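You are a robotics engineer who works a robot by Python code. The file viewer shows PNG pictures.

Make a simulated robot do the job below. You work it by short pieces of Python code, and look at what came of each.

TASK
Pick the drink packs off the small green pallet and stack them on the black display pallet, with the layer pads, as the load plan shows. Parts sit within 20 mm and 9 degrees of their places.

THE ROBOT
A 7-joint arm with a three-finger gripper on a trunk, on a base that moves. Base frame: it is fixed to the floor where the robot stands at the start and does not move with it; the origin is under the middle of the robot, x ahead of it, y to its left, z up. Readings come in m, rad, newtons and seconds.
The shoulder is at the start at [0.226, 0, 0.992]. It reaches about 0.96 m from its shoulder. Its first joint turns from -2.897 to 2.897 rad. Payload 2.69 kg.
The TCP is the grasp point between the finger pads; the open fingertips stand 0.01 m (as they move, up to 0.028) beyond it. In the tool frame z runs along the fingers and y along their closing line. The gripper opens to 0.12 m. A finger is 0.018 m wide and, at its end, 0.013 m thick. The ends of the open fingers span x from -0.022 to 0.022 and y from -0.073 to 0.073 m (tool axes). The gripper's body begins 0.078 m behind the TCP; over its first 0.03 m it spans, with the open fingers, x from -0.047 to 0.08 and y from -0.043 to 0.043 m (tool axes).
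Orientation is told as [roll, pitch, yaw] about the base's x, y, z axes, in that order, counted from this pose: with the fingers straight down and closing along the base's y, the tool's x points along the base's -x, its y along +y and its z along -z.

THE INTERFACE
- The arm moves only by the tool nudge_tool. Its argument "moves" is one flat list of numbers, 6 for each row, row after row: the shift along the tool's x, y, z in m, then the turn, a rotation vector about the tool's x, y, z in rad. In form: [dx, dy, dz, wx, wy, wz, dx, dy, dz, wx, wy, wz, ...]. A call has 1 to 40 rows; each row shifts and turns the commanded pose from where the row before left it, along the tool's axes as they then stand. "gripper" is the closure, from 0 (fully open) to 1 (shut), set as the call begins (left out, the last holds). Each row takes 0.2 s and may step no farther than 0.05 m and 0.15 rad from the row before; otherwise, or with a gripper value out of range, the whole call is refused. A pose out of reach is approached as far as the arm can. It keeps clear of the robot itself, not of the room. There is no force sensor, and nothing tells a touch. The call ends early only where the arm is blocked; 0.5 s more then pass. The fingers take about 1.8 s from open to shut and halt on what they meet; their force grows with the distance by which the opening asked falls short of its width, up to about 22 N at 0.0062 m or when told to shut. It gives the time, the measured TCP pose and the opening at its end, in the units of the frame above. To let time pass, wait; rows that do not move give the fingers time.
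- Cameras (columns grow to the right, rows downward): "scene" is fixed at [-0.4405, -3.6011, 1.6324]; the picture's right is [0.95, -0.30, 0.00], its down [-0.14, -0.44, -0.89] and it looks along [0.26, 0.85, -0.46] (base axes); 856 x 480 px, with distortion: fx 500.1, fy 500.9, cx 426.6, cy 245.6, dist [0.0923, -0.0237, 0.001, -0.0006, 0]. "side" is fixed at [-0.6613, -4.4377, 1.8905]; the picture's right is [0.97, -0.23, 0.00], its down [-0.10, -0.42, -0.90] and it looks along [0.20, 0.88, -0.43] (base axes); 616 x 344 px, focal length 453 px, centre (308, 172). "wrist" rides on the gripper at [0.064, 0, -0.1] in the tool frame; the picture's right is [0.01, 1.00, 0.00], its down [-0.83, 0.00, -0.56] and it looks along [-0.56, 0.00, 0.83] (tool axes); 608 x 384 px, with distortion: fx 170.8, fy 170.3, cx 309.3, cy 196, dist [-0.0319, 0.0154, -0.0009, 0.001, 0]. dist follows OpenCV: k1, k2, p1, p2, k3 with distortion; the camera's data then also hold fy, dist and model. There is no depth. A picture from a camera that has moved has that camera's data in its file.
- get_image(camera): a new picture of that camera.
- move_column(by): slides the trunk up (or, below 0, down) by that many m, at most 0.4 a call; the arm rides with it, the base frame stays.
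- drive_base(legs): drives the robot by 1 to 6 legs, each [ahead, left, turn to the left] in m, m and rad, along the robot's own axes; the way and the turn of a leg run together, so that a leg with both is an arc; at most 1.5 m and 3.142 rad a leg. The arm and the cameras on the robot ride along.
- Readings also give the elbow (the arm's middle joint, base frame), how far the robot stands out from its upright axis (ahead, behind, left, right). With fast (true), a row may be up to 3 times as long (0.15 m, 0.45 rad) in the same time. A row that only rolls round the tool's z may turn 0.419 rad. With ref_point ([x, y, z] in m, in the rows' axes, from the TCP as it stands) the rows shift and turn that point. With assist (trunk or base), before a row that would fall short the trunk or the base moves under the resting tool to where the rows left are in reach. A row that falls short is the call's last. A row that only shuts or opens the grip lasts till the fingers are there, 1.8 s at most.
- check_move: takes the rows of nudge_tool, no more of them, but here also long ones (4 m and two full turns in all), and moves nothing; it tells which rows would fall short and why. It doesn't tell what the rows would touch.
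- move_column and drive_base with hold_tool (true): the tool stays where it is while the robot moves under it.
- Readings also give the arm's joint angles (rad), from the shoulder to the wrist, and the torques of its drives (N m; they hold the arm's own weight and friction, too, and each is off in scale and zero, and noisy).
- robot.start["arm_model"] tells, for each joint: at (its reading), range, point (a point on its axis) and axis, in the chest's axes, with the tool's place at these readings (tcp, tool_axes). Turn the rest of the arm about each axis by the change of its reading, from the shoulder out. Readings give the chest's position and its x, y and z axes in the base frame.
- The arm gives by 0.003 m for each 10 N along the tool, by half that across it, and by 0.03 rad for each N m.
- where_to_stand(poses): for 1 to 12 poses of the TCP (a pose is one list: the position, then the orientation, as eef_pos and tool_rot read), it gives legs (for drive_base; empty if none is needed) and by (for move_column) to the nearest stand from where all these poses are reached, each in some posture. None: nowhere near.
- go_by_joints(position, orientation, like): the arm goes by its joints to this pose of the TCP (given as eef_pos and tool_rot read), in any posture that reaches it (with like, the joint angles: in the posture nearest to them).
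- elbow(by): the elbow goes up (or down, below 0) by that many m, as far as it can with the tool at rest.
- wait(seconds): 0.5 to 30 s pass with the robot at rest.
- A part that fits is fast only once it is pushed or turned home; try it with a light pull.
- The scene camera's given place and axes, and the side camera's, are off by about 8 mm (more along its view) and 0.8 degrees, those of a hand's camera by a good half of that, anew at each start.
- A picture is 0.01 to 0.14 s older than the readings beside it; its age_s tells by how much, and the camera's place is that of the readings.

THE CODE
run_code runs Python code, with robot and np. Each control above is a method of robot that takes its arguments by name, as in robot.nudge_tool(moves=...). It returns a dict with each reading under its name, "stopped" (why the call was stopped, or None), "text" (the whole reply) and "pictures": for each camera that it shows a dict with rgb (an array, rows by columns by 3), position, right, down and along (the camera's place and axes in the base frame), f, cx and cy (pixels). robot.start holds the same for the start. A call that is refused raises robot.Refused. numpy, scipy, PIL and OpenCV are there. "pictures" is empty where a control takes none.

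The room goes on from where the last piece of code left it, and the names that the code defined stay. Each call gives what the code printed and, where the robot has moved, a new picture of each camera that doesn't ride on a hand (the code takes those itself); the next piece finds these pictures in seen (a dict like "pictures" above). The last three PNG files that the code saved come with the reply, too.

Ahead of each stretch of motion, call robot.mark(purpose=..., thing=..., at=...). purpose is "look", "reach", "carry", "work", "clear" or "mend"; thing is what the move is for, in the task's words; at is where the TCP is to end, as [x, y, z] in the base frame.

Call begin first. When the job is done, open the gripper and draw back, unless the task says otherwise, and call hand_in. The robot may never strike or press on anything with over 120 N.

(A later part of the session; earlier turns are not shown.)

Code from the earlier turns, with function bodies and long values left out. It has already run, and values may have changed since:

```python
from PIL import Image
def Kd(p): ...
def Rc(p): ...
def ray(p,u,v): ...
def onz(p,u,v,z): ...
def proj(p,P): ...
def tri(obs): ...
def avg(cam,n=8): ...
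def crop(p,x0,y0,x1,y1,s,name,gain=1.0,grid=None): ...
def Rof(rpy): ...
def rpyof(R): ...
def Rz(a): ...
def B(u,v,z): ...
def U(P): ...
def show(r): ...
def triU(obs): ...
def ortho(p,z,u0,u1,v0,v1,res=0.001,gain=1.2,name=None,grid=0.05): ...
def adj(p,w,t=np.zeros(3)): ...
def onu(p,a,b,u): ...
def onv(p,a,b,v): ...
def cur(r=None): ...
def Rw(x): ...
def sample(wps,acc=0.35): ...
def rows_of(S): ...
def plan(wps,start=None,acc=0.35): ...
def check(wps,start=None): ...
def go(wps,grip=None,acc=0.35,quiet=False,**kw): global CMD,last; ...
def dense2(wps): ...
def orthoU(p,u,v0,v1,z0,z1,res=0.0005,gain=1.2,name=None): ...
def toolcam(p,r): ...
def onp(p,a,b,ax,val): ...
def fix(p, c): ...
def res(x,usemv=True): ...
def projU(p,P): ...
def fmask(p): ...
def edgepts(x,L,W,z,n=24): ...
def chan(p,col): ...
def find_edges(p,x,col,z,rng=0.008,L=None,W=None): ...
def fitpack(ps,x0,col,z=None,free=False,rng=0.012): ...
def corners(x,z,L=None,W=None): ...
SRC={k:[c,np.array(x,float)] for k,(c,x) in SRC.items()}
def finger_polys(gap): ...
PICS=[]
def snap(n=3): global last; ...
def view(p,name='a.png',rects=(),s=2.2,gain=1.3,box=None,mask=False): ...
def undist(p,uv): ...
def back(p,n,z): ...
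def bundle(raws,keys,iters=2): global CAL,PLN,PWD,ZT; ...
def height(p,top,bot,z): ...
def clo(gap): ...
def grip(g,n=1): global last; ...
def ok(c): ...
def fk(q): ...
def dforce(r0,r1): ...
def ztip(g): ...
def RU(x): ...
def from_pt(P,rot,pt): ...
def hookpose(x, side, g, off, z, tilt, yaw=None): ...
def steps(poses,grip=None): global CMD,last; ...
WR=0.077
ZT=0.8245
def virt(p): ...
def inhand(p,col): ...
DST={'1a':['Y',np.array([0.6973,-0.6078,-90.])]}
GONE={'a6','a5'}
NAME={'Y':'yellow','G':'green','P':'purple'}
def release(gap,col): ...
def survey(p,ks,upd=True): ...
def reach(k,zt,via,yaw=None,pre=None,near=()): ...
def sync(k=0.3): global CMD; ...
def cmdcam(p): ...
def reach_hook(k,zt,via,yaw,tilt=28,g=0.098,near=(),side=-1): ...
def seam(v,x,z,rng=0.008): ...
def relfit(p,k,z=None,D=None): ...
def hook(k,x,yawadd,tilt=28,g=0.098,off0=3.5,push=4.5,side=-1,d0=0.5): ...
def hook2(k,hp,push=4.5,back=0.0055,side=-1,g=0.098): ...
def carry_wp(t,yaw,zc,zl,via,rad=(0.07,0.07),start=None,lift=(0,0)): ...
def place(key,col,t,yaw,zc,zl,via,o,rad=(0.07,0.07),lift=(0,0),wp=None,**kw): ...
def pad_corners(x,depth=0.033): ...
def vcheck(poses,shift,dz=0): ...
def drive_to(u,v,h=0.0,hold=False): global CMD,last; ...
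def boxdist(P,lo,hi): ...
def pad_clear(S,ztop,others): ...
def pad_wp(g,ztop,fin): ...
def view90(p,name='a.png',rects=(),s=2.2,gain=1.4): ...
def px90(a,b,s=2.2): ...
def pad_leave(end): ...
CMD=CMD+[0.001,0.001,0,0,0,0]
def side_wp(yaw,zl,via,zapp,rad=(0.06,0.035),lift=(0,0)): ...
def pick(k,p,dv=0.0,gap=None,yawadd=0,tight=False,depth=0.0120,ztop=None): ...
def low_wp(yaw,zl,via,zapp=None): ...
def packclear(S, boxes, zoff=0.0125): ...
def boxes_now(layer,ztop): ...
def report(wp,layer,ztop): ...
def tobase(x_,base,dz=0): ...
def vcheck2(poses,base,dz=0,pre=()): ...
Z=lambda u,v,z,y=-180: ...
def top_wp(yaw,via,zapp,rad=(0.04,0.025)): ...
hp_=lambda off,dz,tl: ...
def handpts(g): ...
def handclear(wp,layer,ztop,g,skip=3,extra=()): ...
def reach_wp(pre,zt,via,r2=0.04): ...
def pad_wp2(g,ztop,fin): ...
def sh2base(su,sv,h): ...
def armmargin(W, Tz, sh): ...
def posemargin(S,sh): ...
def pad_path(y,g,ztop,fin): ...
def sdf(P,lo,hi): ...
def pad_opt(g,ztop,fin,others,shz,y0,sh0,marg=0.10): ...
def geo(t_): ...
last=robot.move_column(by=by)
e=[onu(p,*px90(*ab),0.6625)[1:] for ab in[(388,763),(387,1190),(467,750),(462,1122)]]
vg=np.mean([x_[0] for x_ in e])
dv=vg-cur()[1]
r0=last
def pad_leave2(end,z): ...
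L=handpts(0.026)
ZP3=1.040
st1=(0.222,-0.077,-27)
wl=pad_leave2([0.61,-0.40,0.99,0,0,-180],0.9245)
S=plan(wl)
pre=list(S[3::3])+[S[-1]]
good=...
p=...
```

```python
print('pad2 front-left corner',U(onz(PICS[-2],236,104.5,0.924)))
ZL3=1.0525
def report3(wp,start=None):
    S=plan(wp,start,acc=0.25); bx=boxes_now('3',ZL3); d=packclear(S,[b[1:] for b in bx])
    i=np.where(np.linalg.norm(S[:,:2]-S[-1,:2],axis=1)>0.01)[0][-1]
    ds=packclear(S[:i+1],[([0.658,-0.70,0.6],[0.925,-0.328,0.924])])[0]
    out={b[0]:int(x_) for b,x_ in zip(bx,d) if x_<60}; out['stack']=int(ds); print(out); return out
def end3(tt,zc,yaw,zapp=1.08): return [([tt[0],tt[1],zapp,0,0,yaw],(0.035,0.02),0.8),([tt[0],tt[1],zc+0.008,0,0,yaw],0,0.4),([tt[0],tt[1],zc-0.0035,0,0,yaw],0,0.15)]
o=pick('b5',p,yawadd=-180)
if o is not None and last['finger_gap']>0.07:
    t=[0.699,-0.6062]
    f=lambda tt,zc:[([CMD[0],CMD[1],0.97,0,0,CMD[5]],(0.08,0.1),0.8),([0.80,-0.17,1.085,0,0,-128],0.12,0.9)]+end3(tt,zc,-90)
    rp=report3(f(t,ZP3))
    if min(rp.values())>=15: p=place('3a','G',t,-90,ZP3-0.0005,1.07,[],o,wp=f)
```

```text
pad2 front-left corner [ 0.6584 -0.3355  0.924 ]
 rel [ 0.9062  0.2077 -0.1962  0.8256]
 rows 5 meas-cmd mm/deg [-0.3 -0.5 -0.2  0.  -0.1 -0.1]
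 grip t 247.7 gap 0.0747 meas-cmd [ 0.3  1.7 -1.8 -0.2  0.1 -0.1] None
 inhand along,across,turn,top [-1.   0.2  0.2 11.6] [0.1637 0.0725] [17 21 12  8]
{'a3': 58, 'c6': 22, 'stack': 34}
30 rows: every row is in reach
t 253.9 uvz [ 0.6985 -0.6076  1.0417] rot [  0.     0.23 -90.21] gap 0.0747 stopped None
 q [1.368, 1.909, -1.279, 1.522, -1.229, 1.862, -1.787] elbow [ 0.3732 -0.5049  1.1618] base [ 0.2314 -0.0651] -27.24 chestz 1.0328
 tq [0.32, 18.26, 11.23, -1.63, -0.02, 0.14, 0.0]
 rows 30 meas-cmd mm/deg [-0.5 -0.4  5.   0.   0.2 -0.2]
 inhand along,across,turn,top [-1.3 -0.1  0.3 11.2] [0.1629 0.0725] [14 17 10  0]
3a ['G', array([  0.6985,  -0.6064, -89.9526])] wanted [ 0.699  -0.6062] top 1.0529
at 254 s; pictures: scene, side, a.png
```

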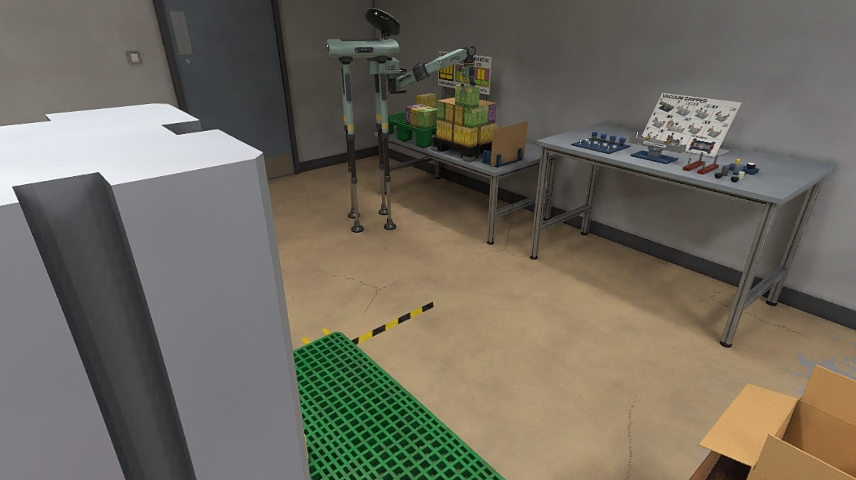

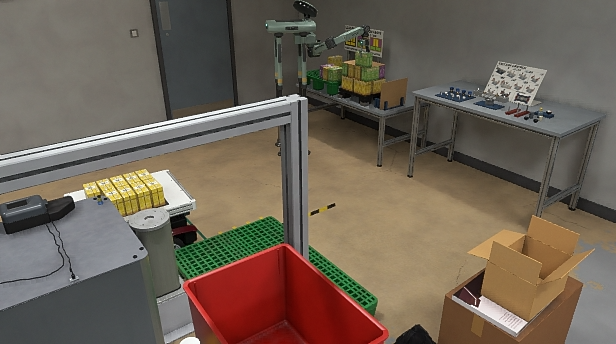

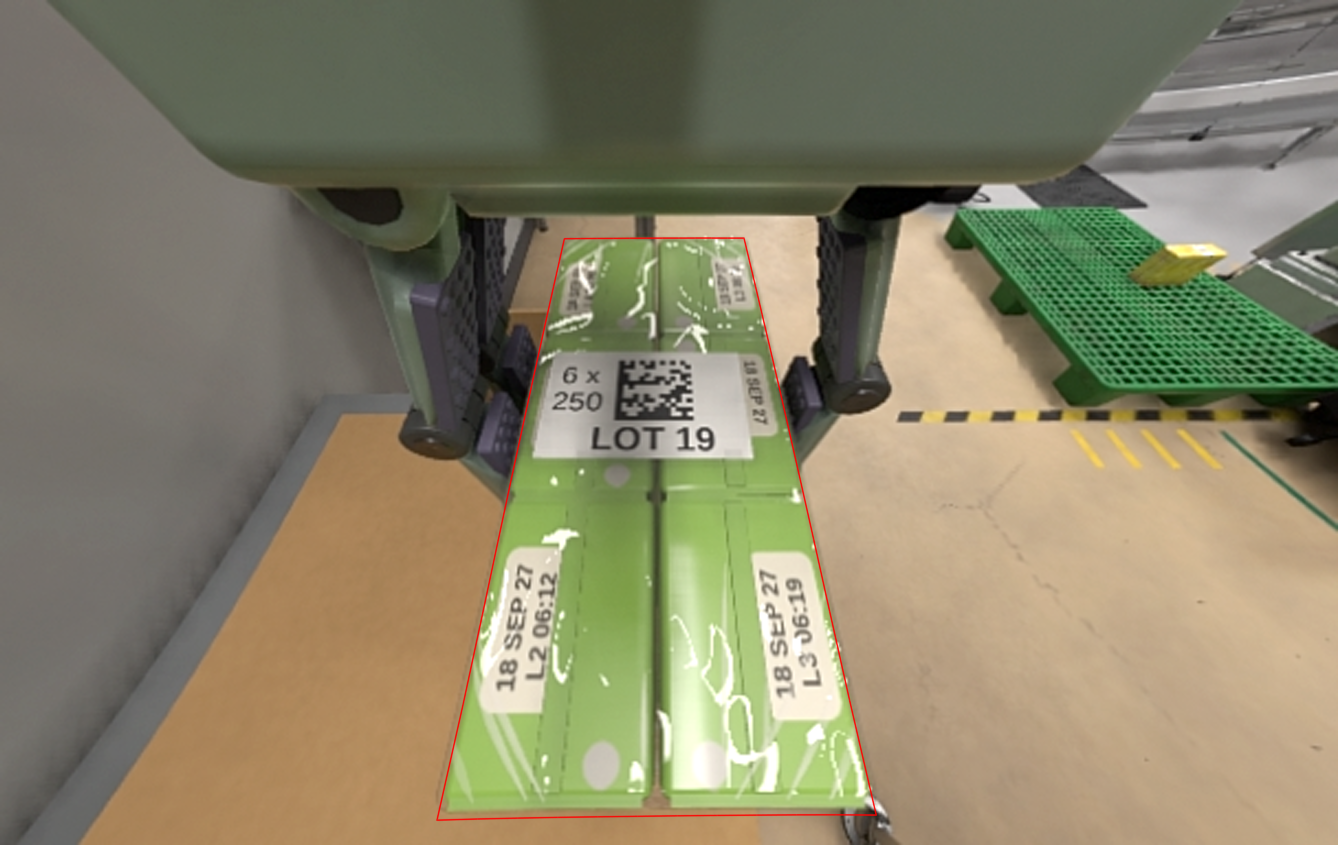

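```python
print(CMD); print(cur()); print(SRC); print(GONE); print(DST)
```

```text
[  0.699   -0.6072   1.0367   0.       0.     -90.    ]
[  0.6985  -0.6076   1.0417   0.       0.2292 -90.2079]
{'a1': ['G', array([ 0.7154, -0.1835,  3.1731])], 'a2': ['Y', array([ 0.7153, -0.0958, -1.5546])], 'a3': ['P', array([ 0.7349, -0.0114,  1.281 ])], 'a4': ['Y', array([0.7302, 0.1081, 0.9976])], 'a5': ['Y', array([0.733 , 0.1964, 0.8013])], 'a6': ['Y', array([ 0.7316,  0.3   , -1.5566])], 'b1': ['G', array([ 0.9091, -0.1791, -0.5907])], 'b2': ['P', array([ 0.9099, -0.083 , -1.3164])], 'b3': ['Y', array([0.9113, 0.0113, 0.3625])], 'b4': ['G', array([ 0.9095,  0.1075, -0.9591])], 'b5': ['G', array([ 0.907 ,  0.2075, -0.3   ])], 'b6': ['P', array([ 0.911,  0.301, -0.6  ])], 'c1': ['Y', array([ 1.0791, -0.1772,  1.2634])], 'c2': ['P', array([ 1.0912, -0.0855, -0.2069])], 'c3': ['Y', array([ 1.074 ,  0.0596, 89.3967])], 'c4': ['Y', array([ 1.1651,  0.0684, 95.0715])], 'c5': ['Y', array([ 1.0932,  0.2029, -0.7771])], 'c6': ['Y', array([1.0929, 0.2956, 0.8569])]}
{'c5', 'b3', 'b4', 'b6', 'a6', 'c3', 'c4', 'b1', 'a5', 'c1', 'b2', 'b5', 'a4'}
{'1a': ['Y', array([  0.6973,  -0.6078, -90.    ])], '1b': ['Y', array([  0.6973,  -0.4194, -90.    ])], '1c': ['Y', array([   0.8396,   -0.6566, -179.6749])], '1d': ['Y', array([   0.8368,   -0.5631, -179.7283])], '1e': ['Y', array([   0.8372,   -0.4638, -180.0948])], '1f': ['Y', array([   0.8377,   -0.3685, -179.9082])], '2a': ['P', array([  0.8808,  -0.6035, -90.0361])], '2b': ['P', array([  0.8796,  -0.4255, -90.0807])], '2c': ['G', array([   0.7433,   -0.6592, -179.8435])], '2d': ['Y', array([   0.7441,   -0.5639, -180.0651])], '2e': ['Y', array([   0.7445,   -0.4631, -179.9738])], '2f': ['G', array([   0.743 ,   -0.3698, -179.8974])], '3a': ['G',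 array([  0.6985,  -0.6064, -89.9526])]}
at 254 s; pictures: none, as the robot has not moved
```

```python
p=snap(); view(p)
s=robot.get_image(camera='scene')['pictures']['scene']; Image.fromarray(s['rgb']).resize((1712,960),Image.BICUBIC).save('b.png')
```

```text
at 254 s; pictures: a.png, b.png
```

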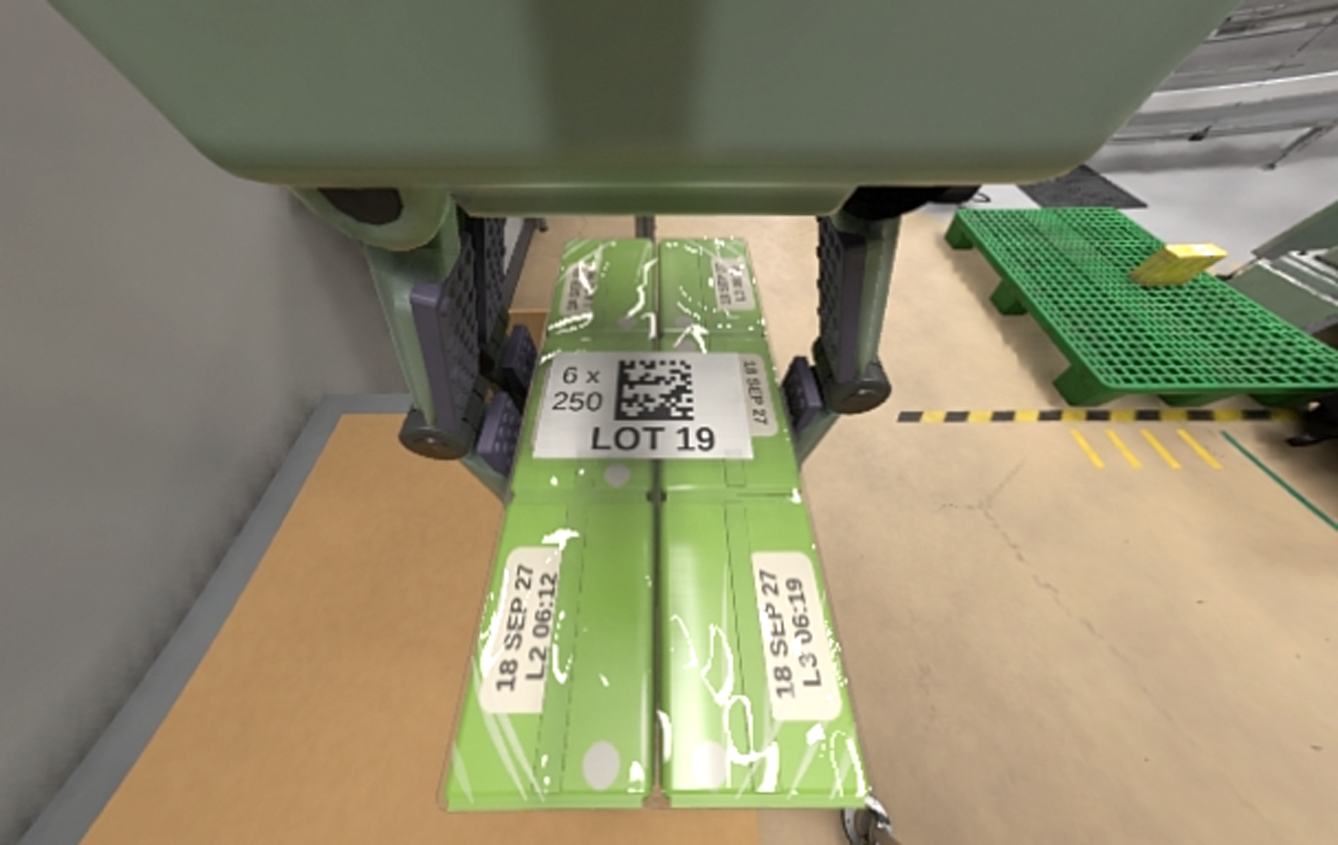

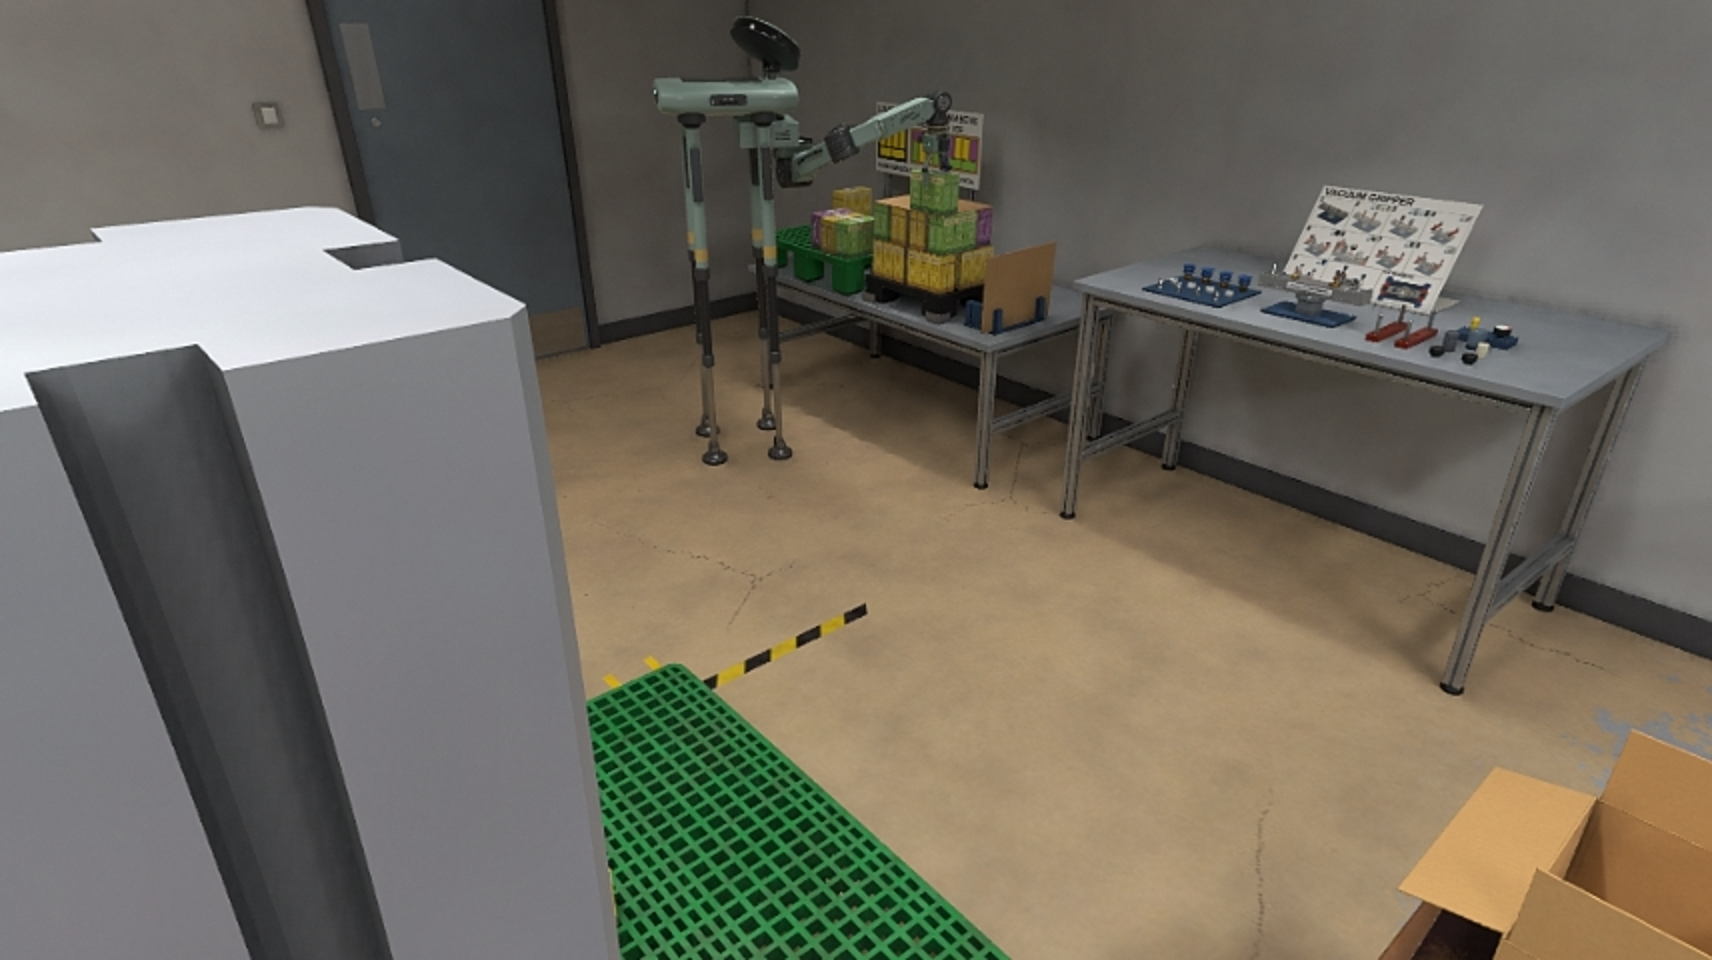

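```python
k='a3'; col,x=SRC[k]; g=0.102; tilt=33
pre=hookpose(x,-1,g,0.0025,ZT+g*np.sin(np.radians(tilt))+0.016,tilt,yaw=x[2]); print(pre)
via=[[0.74,-0.33,1.09,0,0,-55]]
zt=1.10
w1=[([CMD[0],CMD[1],zt,0,0,CMD[5]],(zt-CMD[2]-0.035,0.08),0.9)]+[(w,0.25,1) for w in via]+[(pre+[0,0,0.035,0,0,0],(0.1,0.035),1),(pre,0,0.7)]
c=check(w1); handclear(w1,'3',ZL3+0.004,0.088,skip=2)
print(plan(w1).round(3))
```

```text
[  0.7347   0.0001   0.8826 -33.       0.       1.281 ]
18 rows: every row is in reach
 hand clearance {'a3': 9, '3a': 3}
[[  0.699  -0.607   1.037   0.      0.    -90.   ]
 [  0.699  -0.607   1.045   0.      0.    -90.   ]
 [  0.699  -0.607   1.07    0.      0.    -90.   ]
 [  0.703  -0.579   1.094   0.      0.    -86.439]
 [  0.71   -0.533   1.097   0.      0.    -80.602]
 [  0.717  -0.485   1.095  -0.197   0.    -74.538]
 [  0.723  -0.438   1.09   -0.884   0.    -68.267]
 [  0.728  -0.391   1.082  -2.095   0.    -61.794]
 [  0.732  -0.345   1.072  -3.847   0.    -55.134]
 [  0.735  -0.299   1.059  -6.153   0.    -48.302]
 [  0.737  -0.253   1.043  -9.019   0.    -41.322]
 [  0.737  -0.209   1.025 -12.441   0.    -34.218]
 [  0.737  -0.166   1.004 -16.374   0.    -27.077]
 [  0.737  -0.125   0.983 -20.508   0.    -20.024]
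 [  0.736  -0.084   0.961 -24.641   0.    -12.976]
 [  0.735  -0.045   0.938 -28.538   0.     -6.329]
 [  0.735  -0.014   0.912 -31.6     0.     -1.107]
 [  0.735  -0.001   0.891 -32.879   0.      1.075]
 [  0.735   0.      0.883 -33.      0.      1.281]]
at 254 s; pictures: scene, side
```

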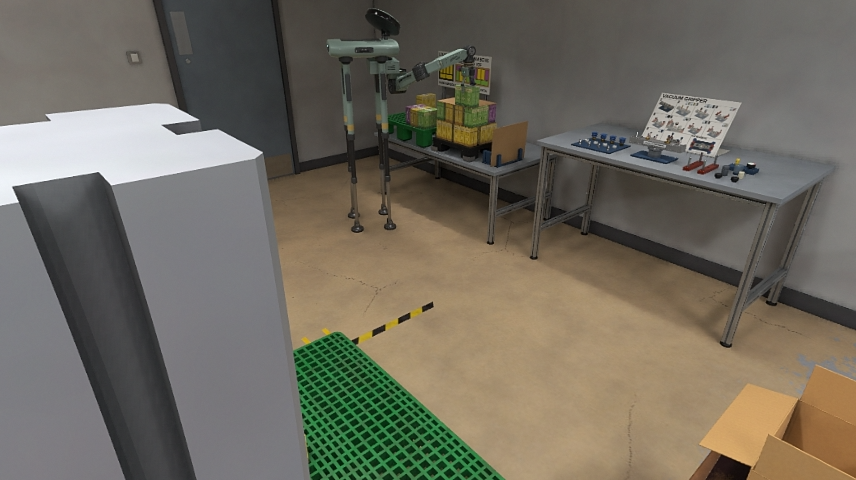

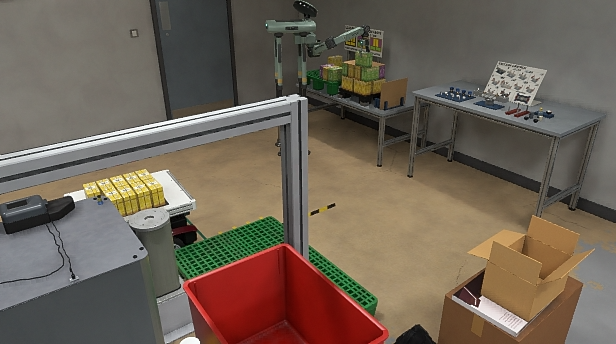

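```python
zt=1.11
w1=[([CMD[0],CMD[1],zt,0,0,CMD[5]],(zt-CMD[2]-0.04,0.08),0.9)]+[(w,0.25,1) for w in via]+[(pre+[0,0,0.035,0,0,0],(0.1,0.035),1),(pre,0,0.7)]
c=check(w1); handclear(w1,'3',ZL3+0.004,0.102,skip=2)
if ok(c):
    release(0.102,'G')
    robot.mark(purpose='reach',thing=NAME[col]+' drink pack',at=B(x[0],x[1],0.812).tolist())
    go(w1); p=snap(); survey(p,['a3','a2','a1'])
    view(p,rects=[corners(SRC[j][1],ZT) for j in ['a3','a2','a1']])
    for j in ['a3','a2']: print(j,relfit(p,j))
```

```text
19 rows: every row is in reach
 hand clearance {'a3': 14, '3a': 12}
 grip t 254.7 gap 0.1015 meas-cmd [-0.3 -0.7  0.   0.   0.2 -0.2] None
t 259.0 uvz [ 0.7326 -0.0005  0.8816] rot [-32.95   0.17   1.06] gap 0.1015 stopped None
 q [-0.215, 1.997, -1.691, 2.082, -1.155, 1.836, -1.419] elbow [ 0.7587 -0.2219  1.1723] base [ 0.2314 -0.0651] -27.24 chestz 1.0307
 tq [1.04, 14.45, 8.69, -1.26, 0.17, 0.5, 0.07]
 rows 19 meas-cmd mm/deg [-2.1 -0.5 -1.   0.1  0.2 -0.2]
a3 P [ 0.7353 -0.0136  0.9156] [0.1666 0.0734] [17 24 12 12] 0.33 was [ 0.7349 -0.0114  1.281 ]
a2 Y [ 0.7151 -0.0993 -1.5934] [0.1666 0.0736] [24 24  8 11] 0.21 was [ 0.7153 -0.0958 -1.5546]
a1 G [ 0.7147 -0.189   3.0961] [0.163 0.074] [19 22  0  9] 0.27 was [ 0.7154 -0.1835  3.1731]
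a3 [ 0.7362 -0.0114  1.2071  0.8279]
a2 [ 0.717  -0.0962 -1.4349  0.8275]
at 259 s; pictures: scene, side, a.png
```

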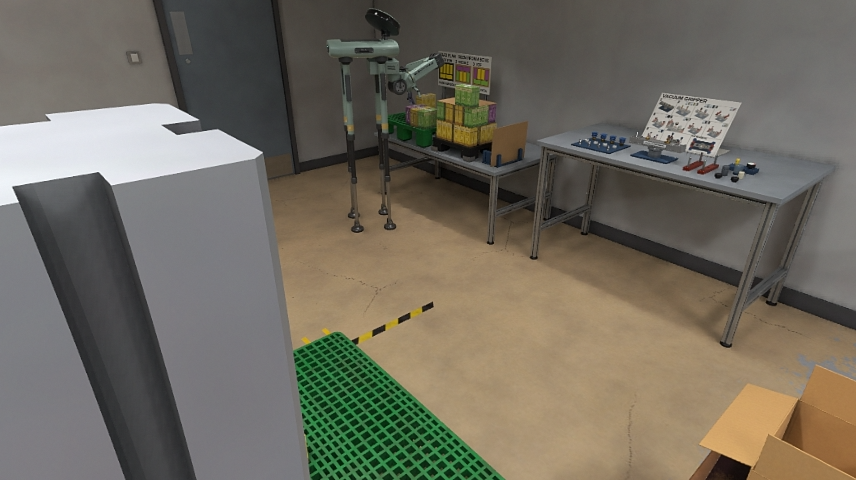

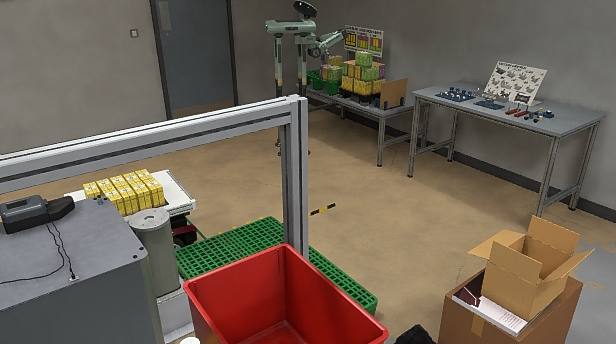

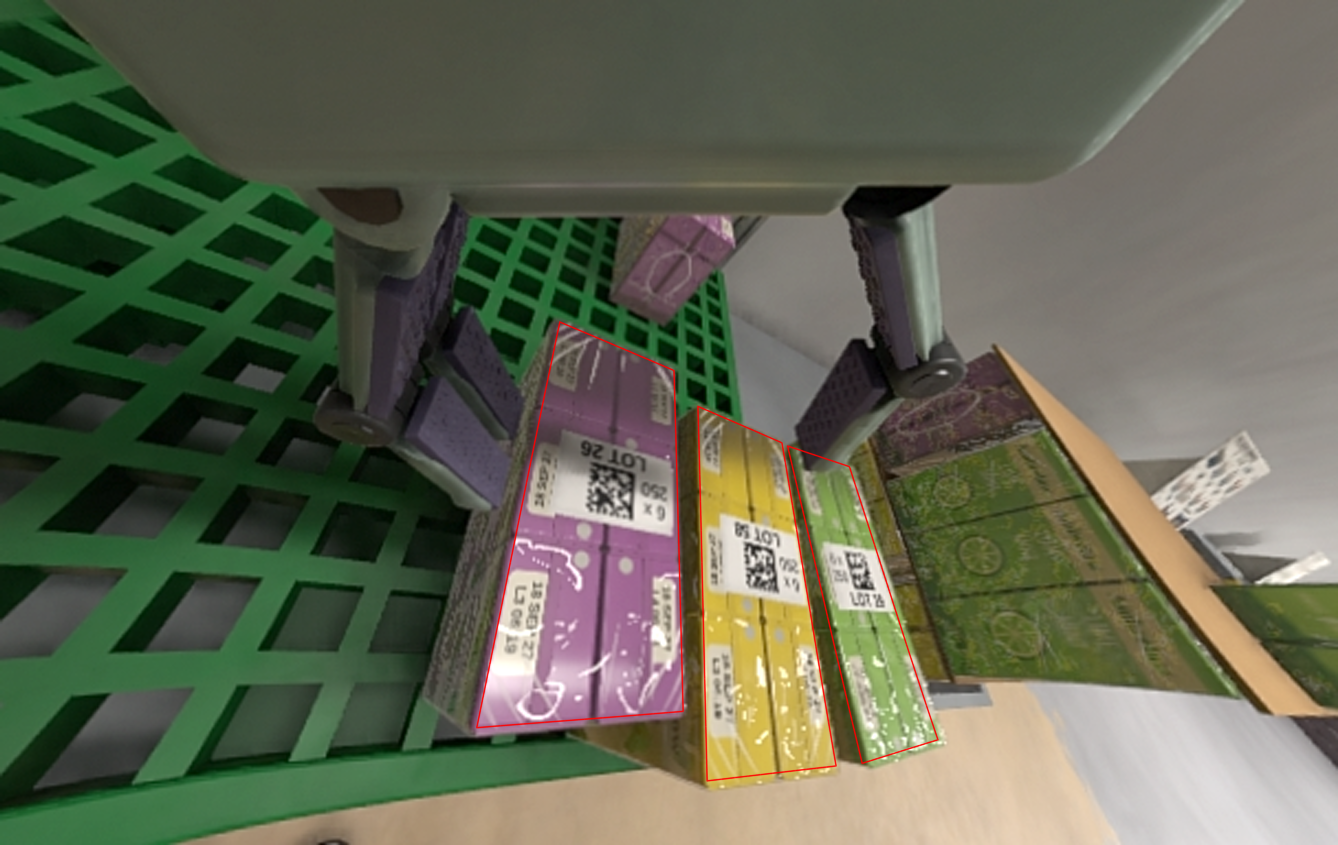

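```python
print(WR)
x=relfit(p,'a3'); x[3]=0.8275; print(x)
hp=hook('a3',x,0,tilt=33,g=0.102,off0=2.5,push=7.5,d0=1.2)
if hp is not None:
    q=snap(); view(q,s=3.5,box=(140,60,460,384))
```

```text
0.077
[ 0.7362 -0.0114  1.2071  0.8275]
t 261.0 uvz [0.735  0.0086 0.8136] rot [-25.73  -0.06   0.95] gap 0.1042 stopped None
 q [-0.192, 1.885, -1.768, 2.124, -1.312, 1.686, -1.388] elbow [ 0.7715 -0.2298  1.1367] base [ 0.2315 -0.0651] -27.24 chestz 1.031
 tq [-1.36, 12.49, 9.43, -0.84, -0.12, -1.11, 0.07]
 meas-cmd mm/deg [-0.8 -2.7  1.1 -1.  -0.1 -0.3]
 force [ 4.7731 -4.9588  4.9682]
at 261 s; pictures: scene, side, a.png
```

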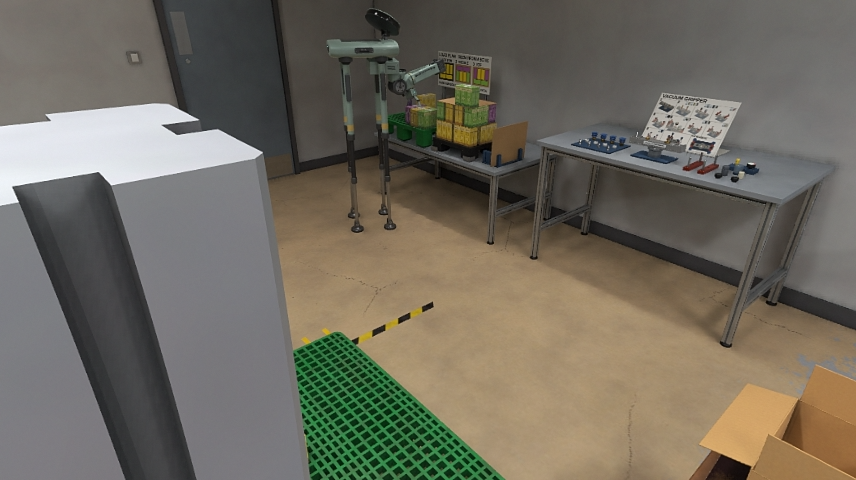

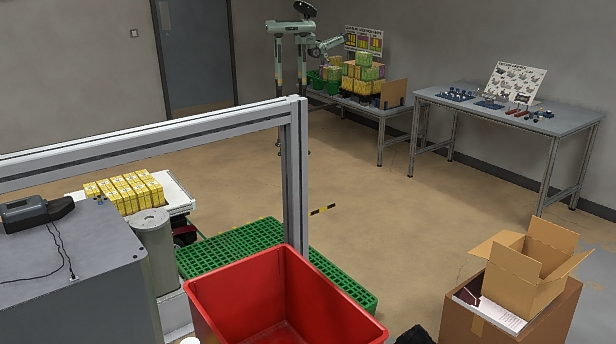

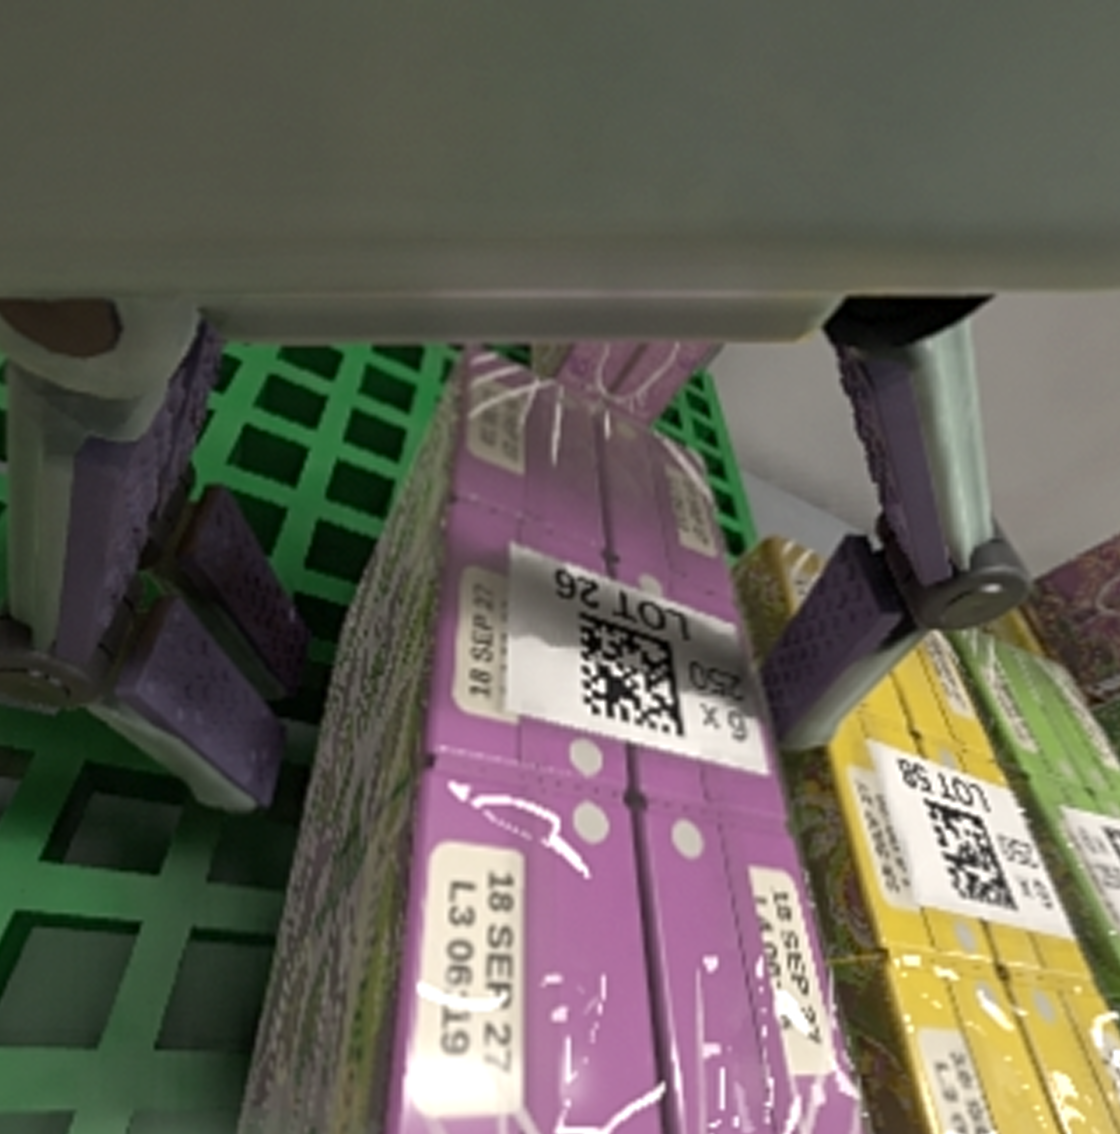

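```python
for j in ['a3','a2']:
    try: print(j,relfit(q,j,0.8275))
    except Exception as e: print(e)
SRC['a3'][1]=SRC['a3'][1]+[0,0.007,0]
print(relfit(q,'a3',0.8275), relfit(q,'a3'))
c_=cur(); R=RU(c_); g_=last['finger_gap']
for yy in (-g_/2,-g_/2-0.013): print(c_[:3]+R@np.array([0,yy,ztip(g_)]))
view(q,s=6,box=(200,120,330,260),gain=1.6)
```

```text
a3 [ 0.7354 -0.0191  1.1768  0.8275]
a2 [ 0.7151 -0.1002  0.1317  0.8275]
[ 0.7337 -0.0012  0.9198  0.8275] [ 0.7358 -0.0031  0.9353  0.8248]
[ 0.7359 -0.0457  0.8209]
[ 0.7361 -0.0574  0.8266]
at 261 s; pictures: a.png
```

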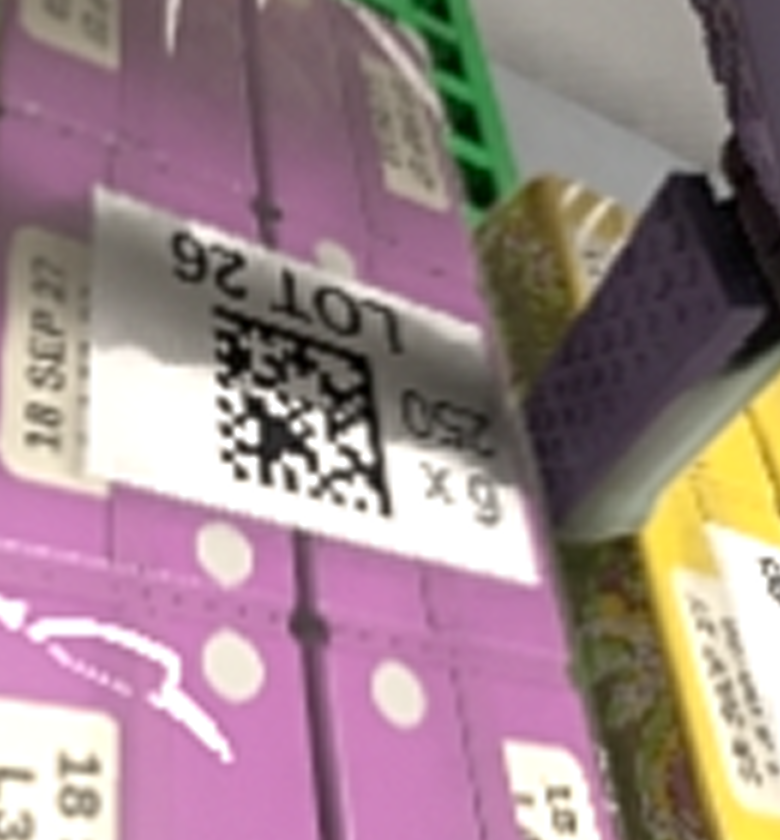

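```python
r0=last; push=10.5
steps([hp(-push,-12.5,21),hp(-push,-17,14),hp(-push,-23,7),hp(-push,-29,2),hp(-push,-31.5,0)]); print(' force',dforce(r0,last))
if not last['stopped'] and cur()[2]-CMD[2]<0.004:
    a=CMD.copy(); y=np.radians(a[5]); a[:2]+=-0.0075*np.array([-np.sin(y),np.cos(y)])
    steps([a,a,a],grip=0.5); q=snap(); o=inhand(q,'P'); GONE.add('a3')
    view(q,rects=[corners(cur()[[0,1,5]],ZT),corners(SRC['a2'][1],ZT)])
else: view(snap(),s=3.5,box=(140,60,460,384))
```

```text
t 262.6 uvz [0.735  0.0105 0.8129] rot [0.34 0.   1.24] gap 0.1015 stopped None
 q [0.155, 1.778, -1.607, 2.318, -1.442, 1.4, -1.491] elbow [ 0.7396 -0.3464  1.1062] base [ 0.2314 -0.0651] -27.24 chestz 1.0296
 tq [0.9, 12.07, 9.37, -0.28, -0.02, -0.11, 0.09]
 meas-cmd mm/deg [-0.7 -1.1 -0.9  0.3  0.   0. ]
 force [-1.526   4.7272 -1.9543]
t 263.4 uvz [0.7361 0.0022 0.8128] rot [ 0.   -0.06  1.18] gap 0.0752 stopped None
 q [0.182, 1.78, -1.606, 2.327, -1.44, 1.403, -1.504] elbow [ 0.7338 -0.3534  1.1042] base [ 0.2315 -0.0651] -27.24 chestz 1.0297
 tq [-0.8, 12.11, 8.67, -0.57, -0.05, -0.59, 0.18]
 meas-cmd mm/deg [ 0.2 -1.9 -1.   0.  -0.1 -0. ]
 inhand along,across,turn,top [-2.1 -0.2 -0.2 13.5] [0.1629 0.0716] [18 23 12  0]
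at 263 s; pictures: scene, side, a.png
```

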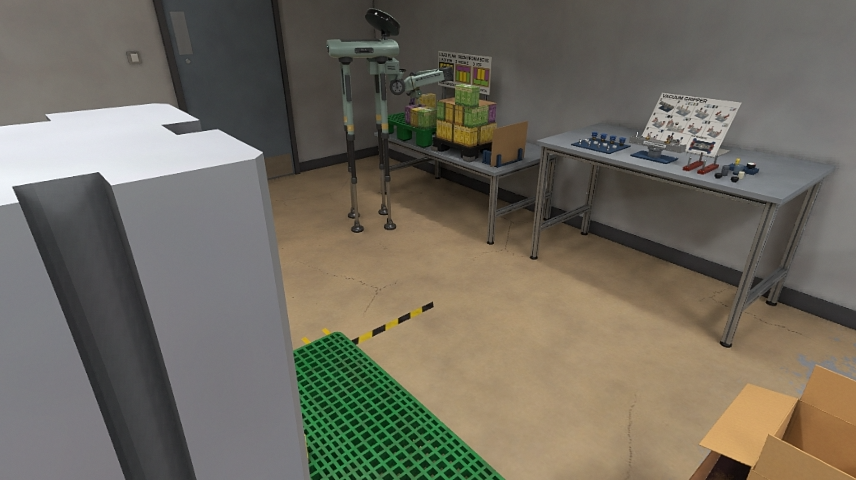

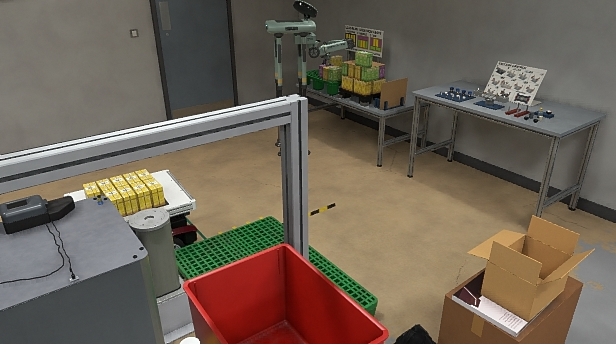

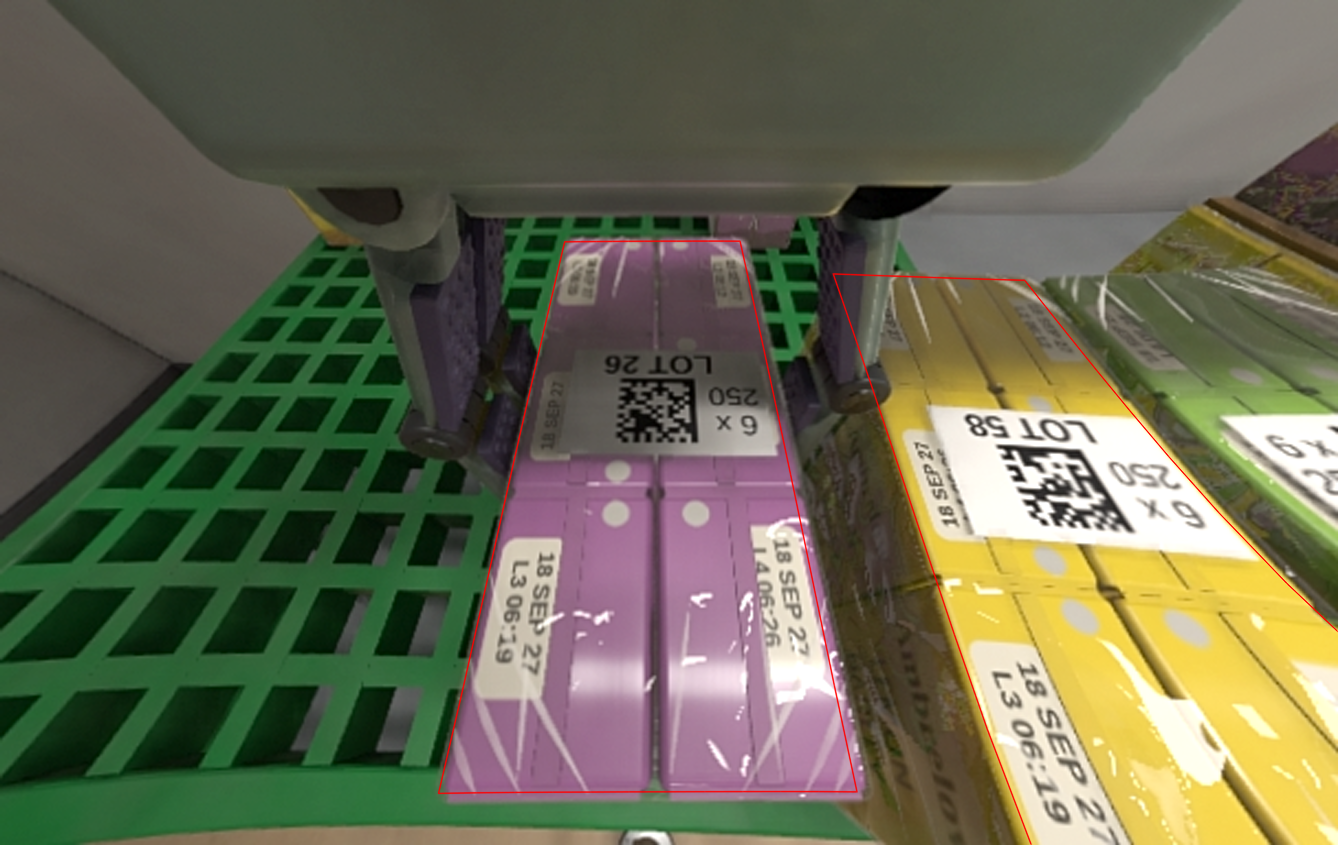

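```python
o[0]=-1.5; o[3]=13.0
def f3c(tt,zc):
    return [([CMD[0],CMD[1]+0.003,0.99,0,0,CMD[5]],(0.05,0.08),0.9),([0.82,-0.10,1.06,0,0,-60],0.2,1),([0.86,-0.25,1.08,0,0,-130],0.2,1),([0.865,-0.44,1.08,0,0,-180],0.2,1),([0.858,-0.58,1.08,0,0,-180],0.06,1)]+end3(tt,zc,-180,1.078)
wp=f3c([0.835,-0.653],ZP3); check(wp); report3(wp); print(plan(wp,acc=0.25).round(3))
```

```text
35 rows: every row is in reach
{'a2': 23, '3a': 15, 'stack': 32}
[[   0.736    0.004    0.814    0.       0.       1.207]
 [   0.736    0.004    0.82     0.       0.       1.207]
 [   0.736    0.004    0.837    0.       0.       1.207]
 [   0.736    0.005    0.865    0.       0.       1.207]
 [   0.736    0.006    0.905    0.       0.       1.207]
 [   0.736    0.006    0.947    0.       0.       1.057]
 [   0.745   -0.004    0.982    0.       0.      -5.09 ]
 [   0.755   -0.017    1.001    0.       0.     -12.744]
 [   0.766   -0.031    1.014    0.       0.     -20.551]
 [   0.777   -0.045    1.024    0.       0.     -28.481]
 [   0.787   -0.059    1.033    0.       0.     -36.478]
 [   0.797   -0.074    1.04     0.       0.     -44.475]
 [   0.806   -0.089    1.047    0.       0.     -52.472]
 [   0.814   -0.104    1.053    0.       0.     -60.47 ]
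 [   0.821   -0.12     1.058    0.       0.     -68.467]
 [   0.828   -0.136    1.063    0.       0.     -76.464]
 [   0.833   -0.153    1.066    0.       0.     -84.462]
 [   0.839   -0.17     1.069    0.       0.     -92.459]
 [   0.843   -0.187    1.072    0.       0.    -100.456]
 [   0.847   -0.205    1.074    0.       0.    -108.454]
 [   0.851   -0.225    1.075    0.       0.    -116.451]
 [   0.854   -0.246    1.077    0.       0.    -124.448]
 [   0.857   -0.269    1.078    0.       0.    -132.446]
 [   0.86    -0.294    1.079    0.       0.    -140.443]
 [   0.862   -0.321    1.08     0.       0.    -148.44 ]
 [   0.863   -0.351    1.08     0.       0.    -156.438]
 [   0.863   -0.384    1.08     0.       0.    -164.435]
 [   0.864   -0.425    1.08     0.       0.    -172.418]
 [   0.863   -0.472    1.08     0.       0.    -178.333]
 [   0.861   -0.519    1.08     0.       0.    -180.   ]
 [   0.857   -0.564    1.08     0.       0.    -180.   ]
 [   0.85    -0.604    1.079    0.       0.    -180.   ]
 [   0.84    -0.638    1.077    0.       0.    -180.   ]
 [   0.835   -0.653    1.062    0.       0.    -180.   ]
 [   0.835   -0.653    1.048    0.       0.    -180.   ]
 [   0.835   -0.653    1.041    0.       0.    -180.   ]
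 [   0.835   -0.653    1.036    0.       0.    -180.   ]]
at 263 s; pictures: scene, side
```

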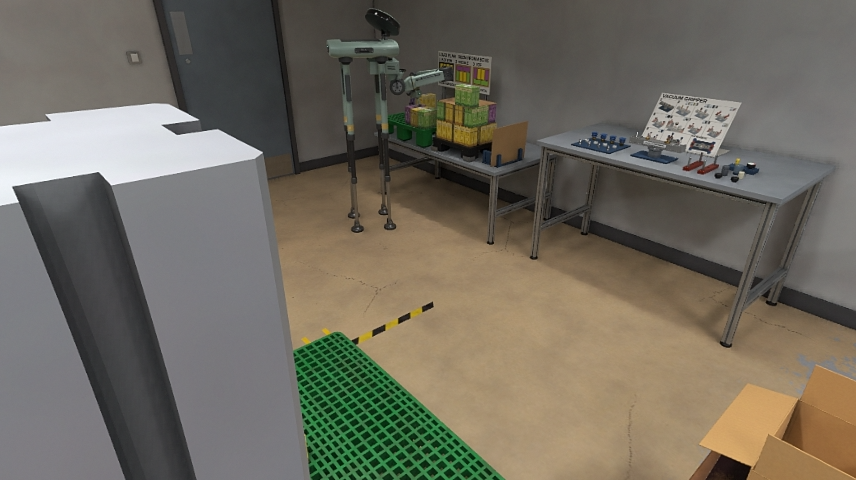

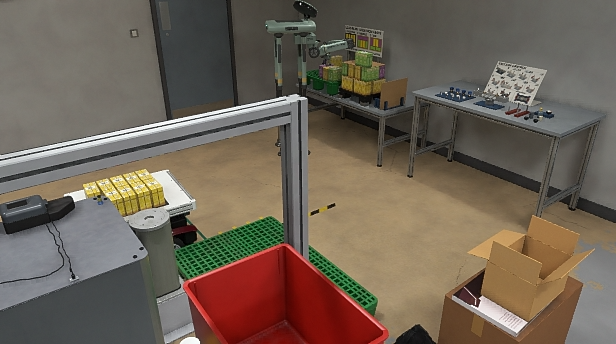

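```python
p=place('3c','P',(0.8365,-0.653),-180,ZP3,None,None,o,wp=f3c)
```

```text
35 rows: every row is in reach
t 270.8 uvz [ 0.8358 -0.6544  1.0413] rot [   0.06    0.17 -179.93] gap 0.0752 stopped None
 q [0.894, 1.955, -1.506, 0.913, -1.299, 1.848, -0.407] elbow [ 0.532  -0.4868  1.1697] base [ 0.2314 -0.0651] -27.24 chestz 1.0296
 tq [-0.21, 23.66, 9.11, -0.58, 0.25, 0.04, 0.14]
 rows 36 meas-cmd mm/deg [ 0.8 -1.4  5.2  0.1  0.2  0.1]
 inhand along,across,turn,top [ 0.  -0.4 -0.5 12.3] [0.1629 0.0716] [18 22 12  0]
3c ['P', array([   0.8358,   -0.6544, -180.3985])] wanted [ 0.8365 -0.653 ] top 1.0536
at 271 s; pictures: scene, side, a.png
```

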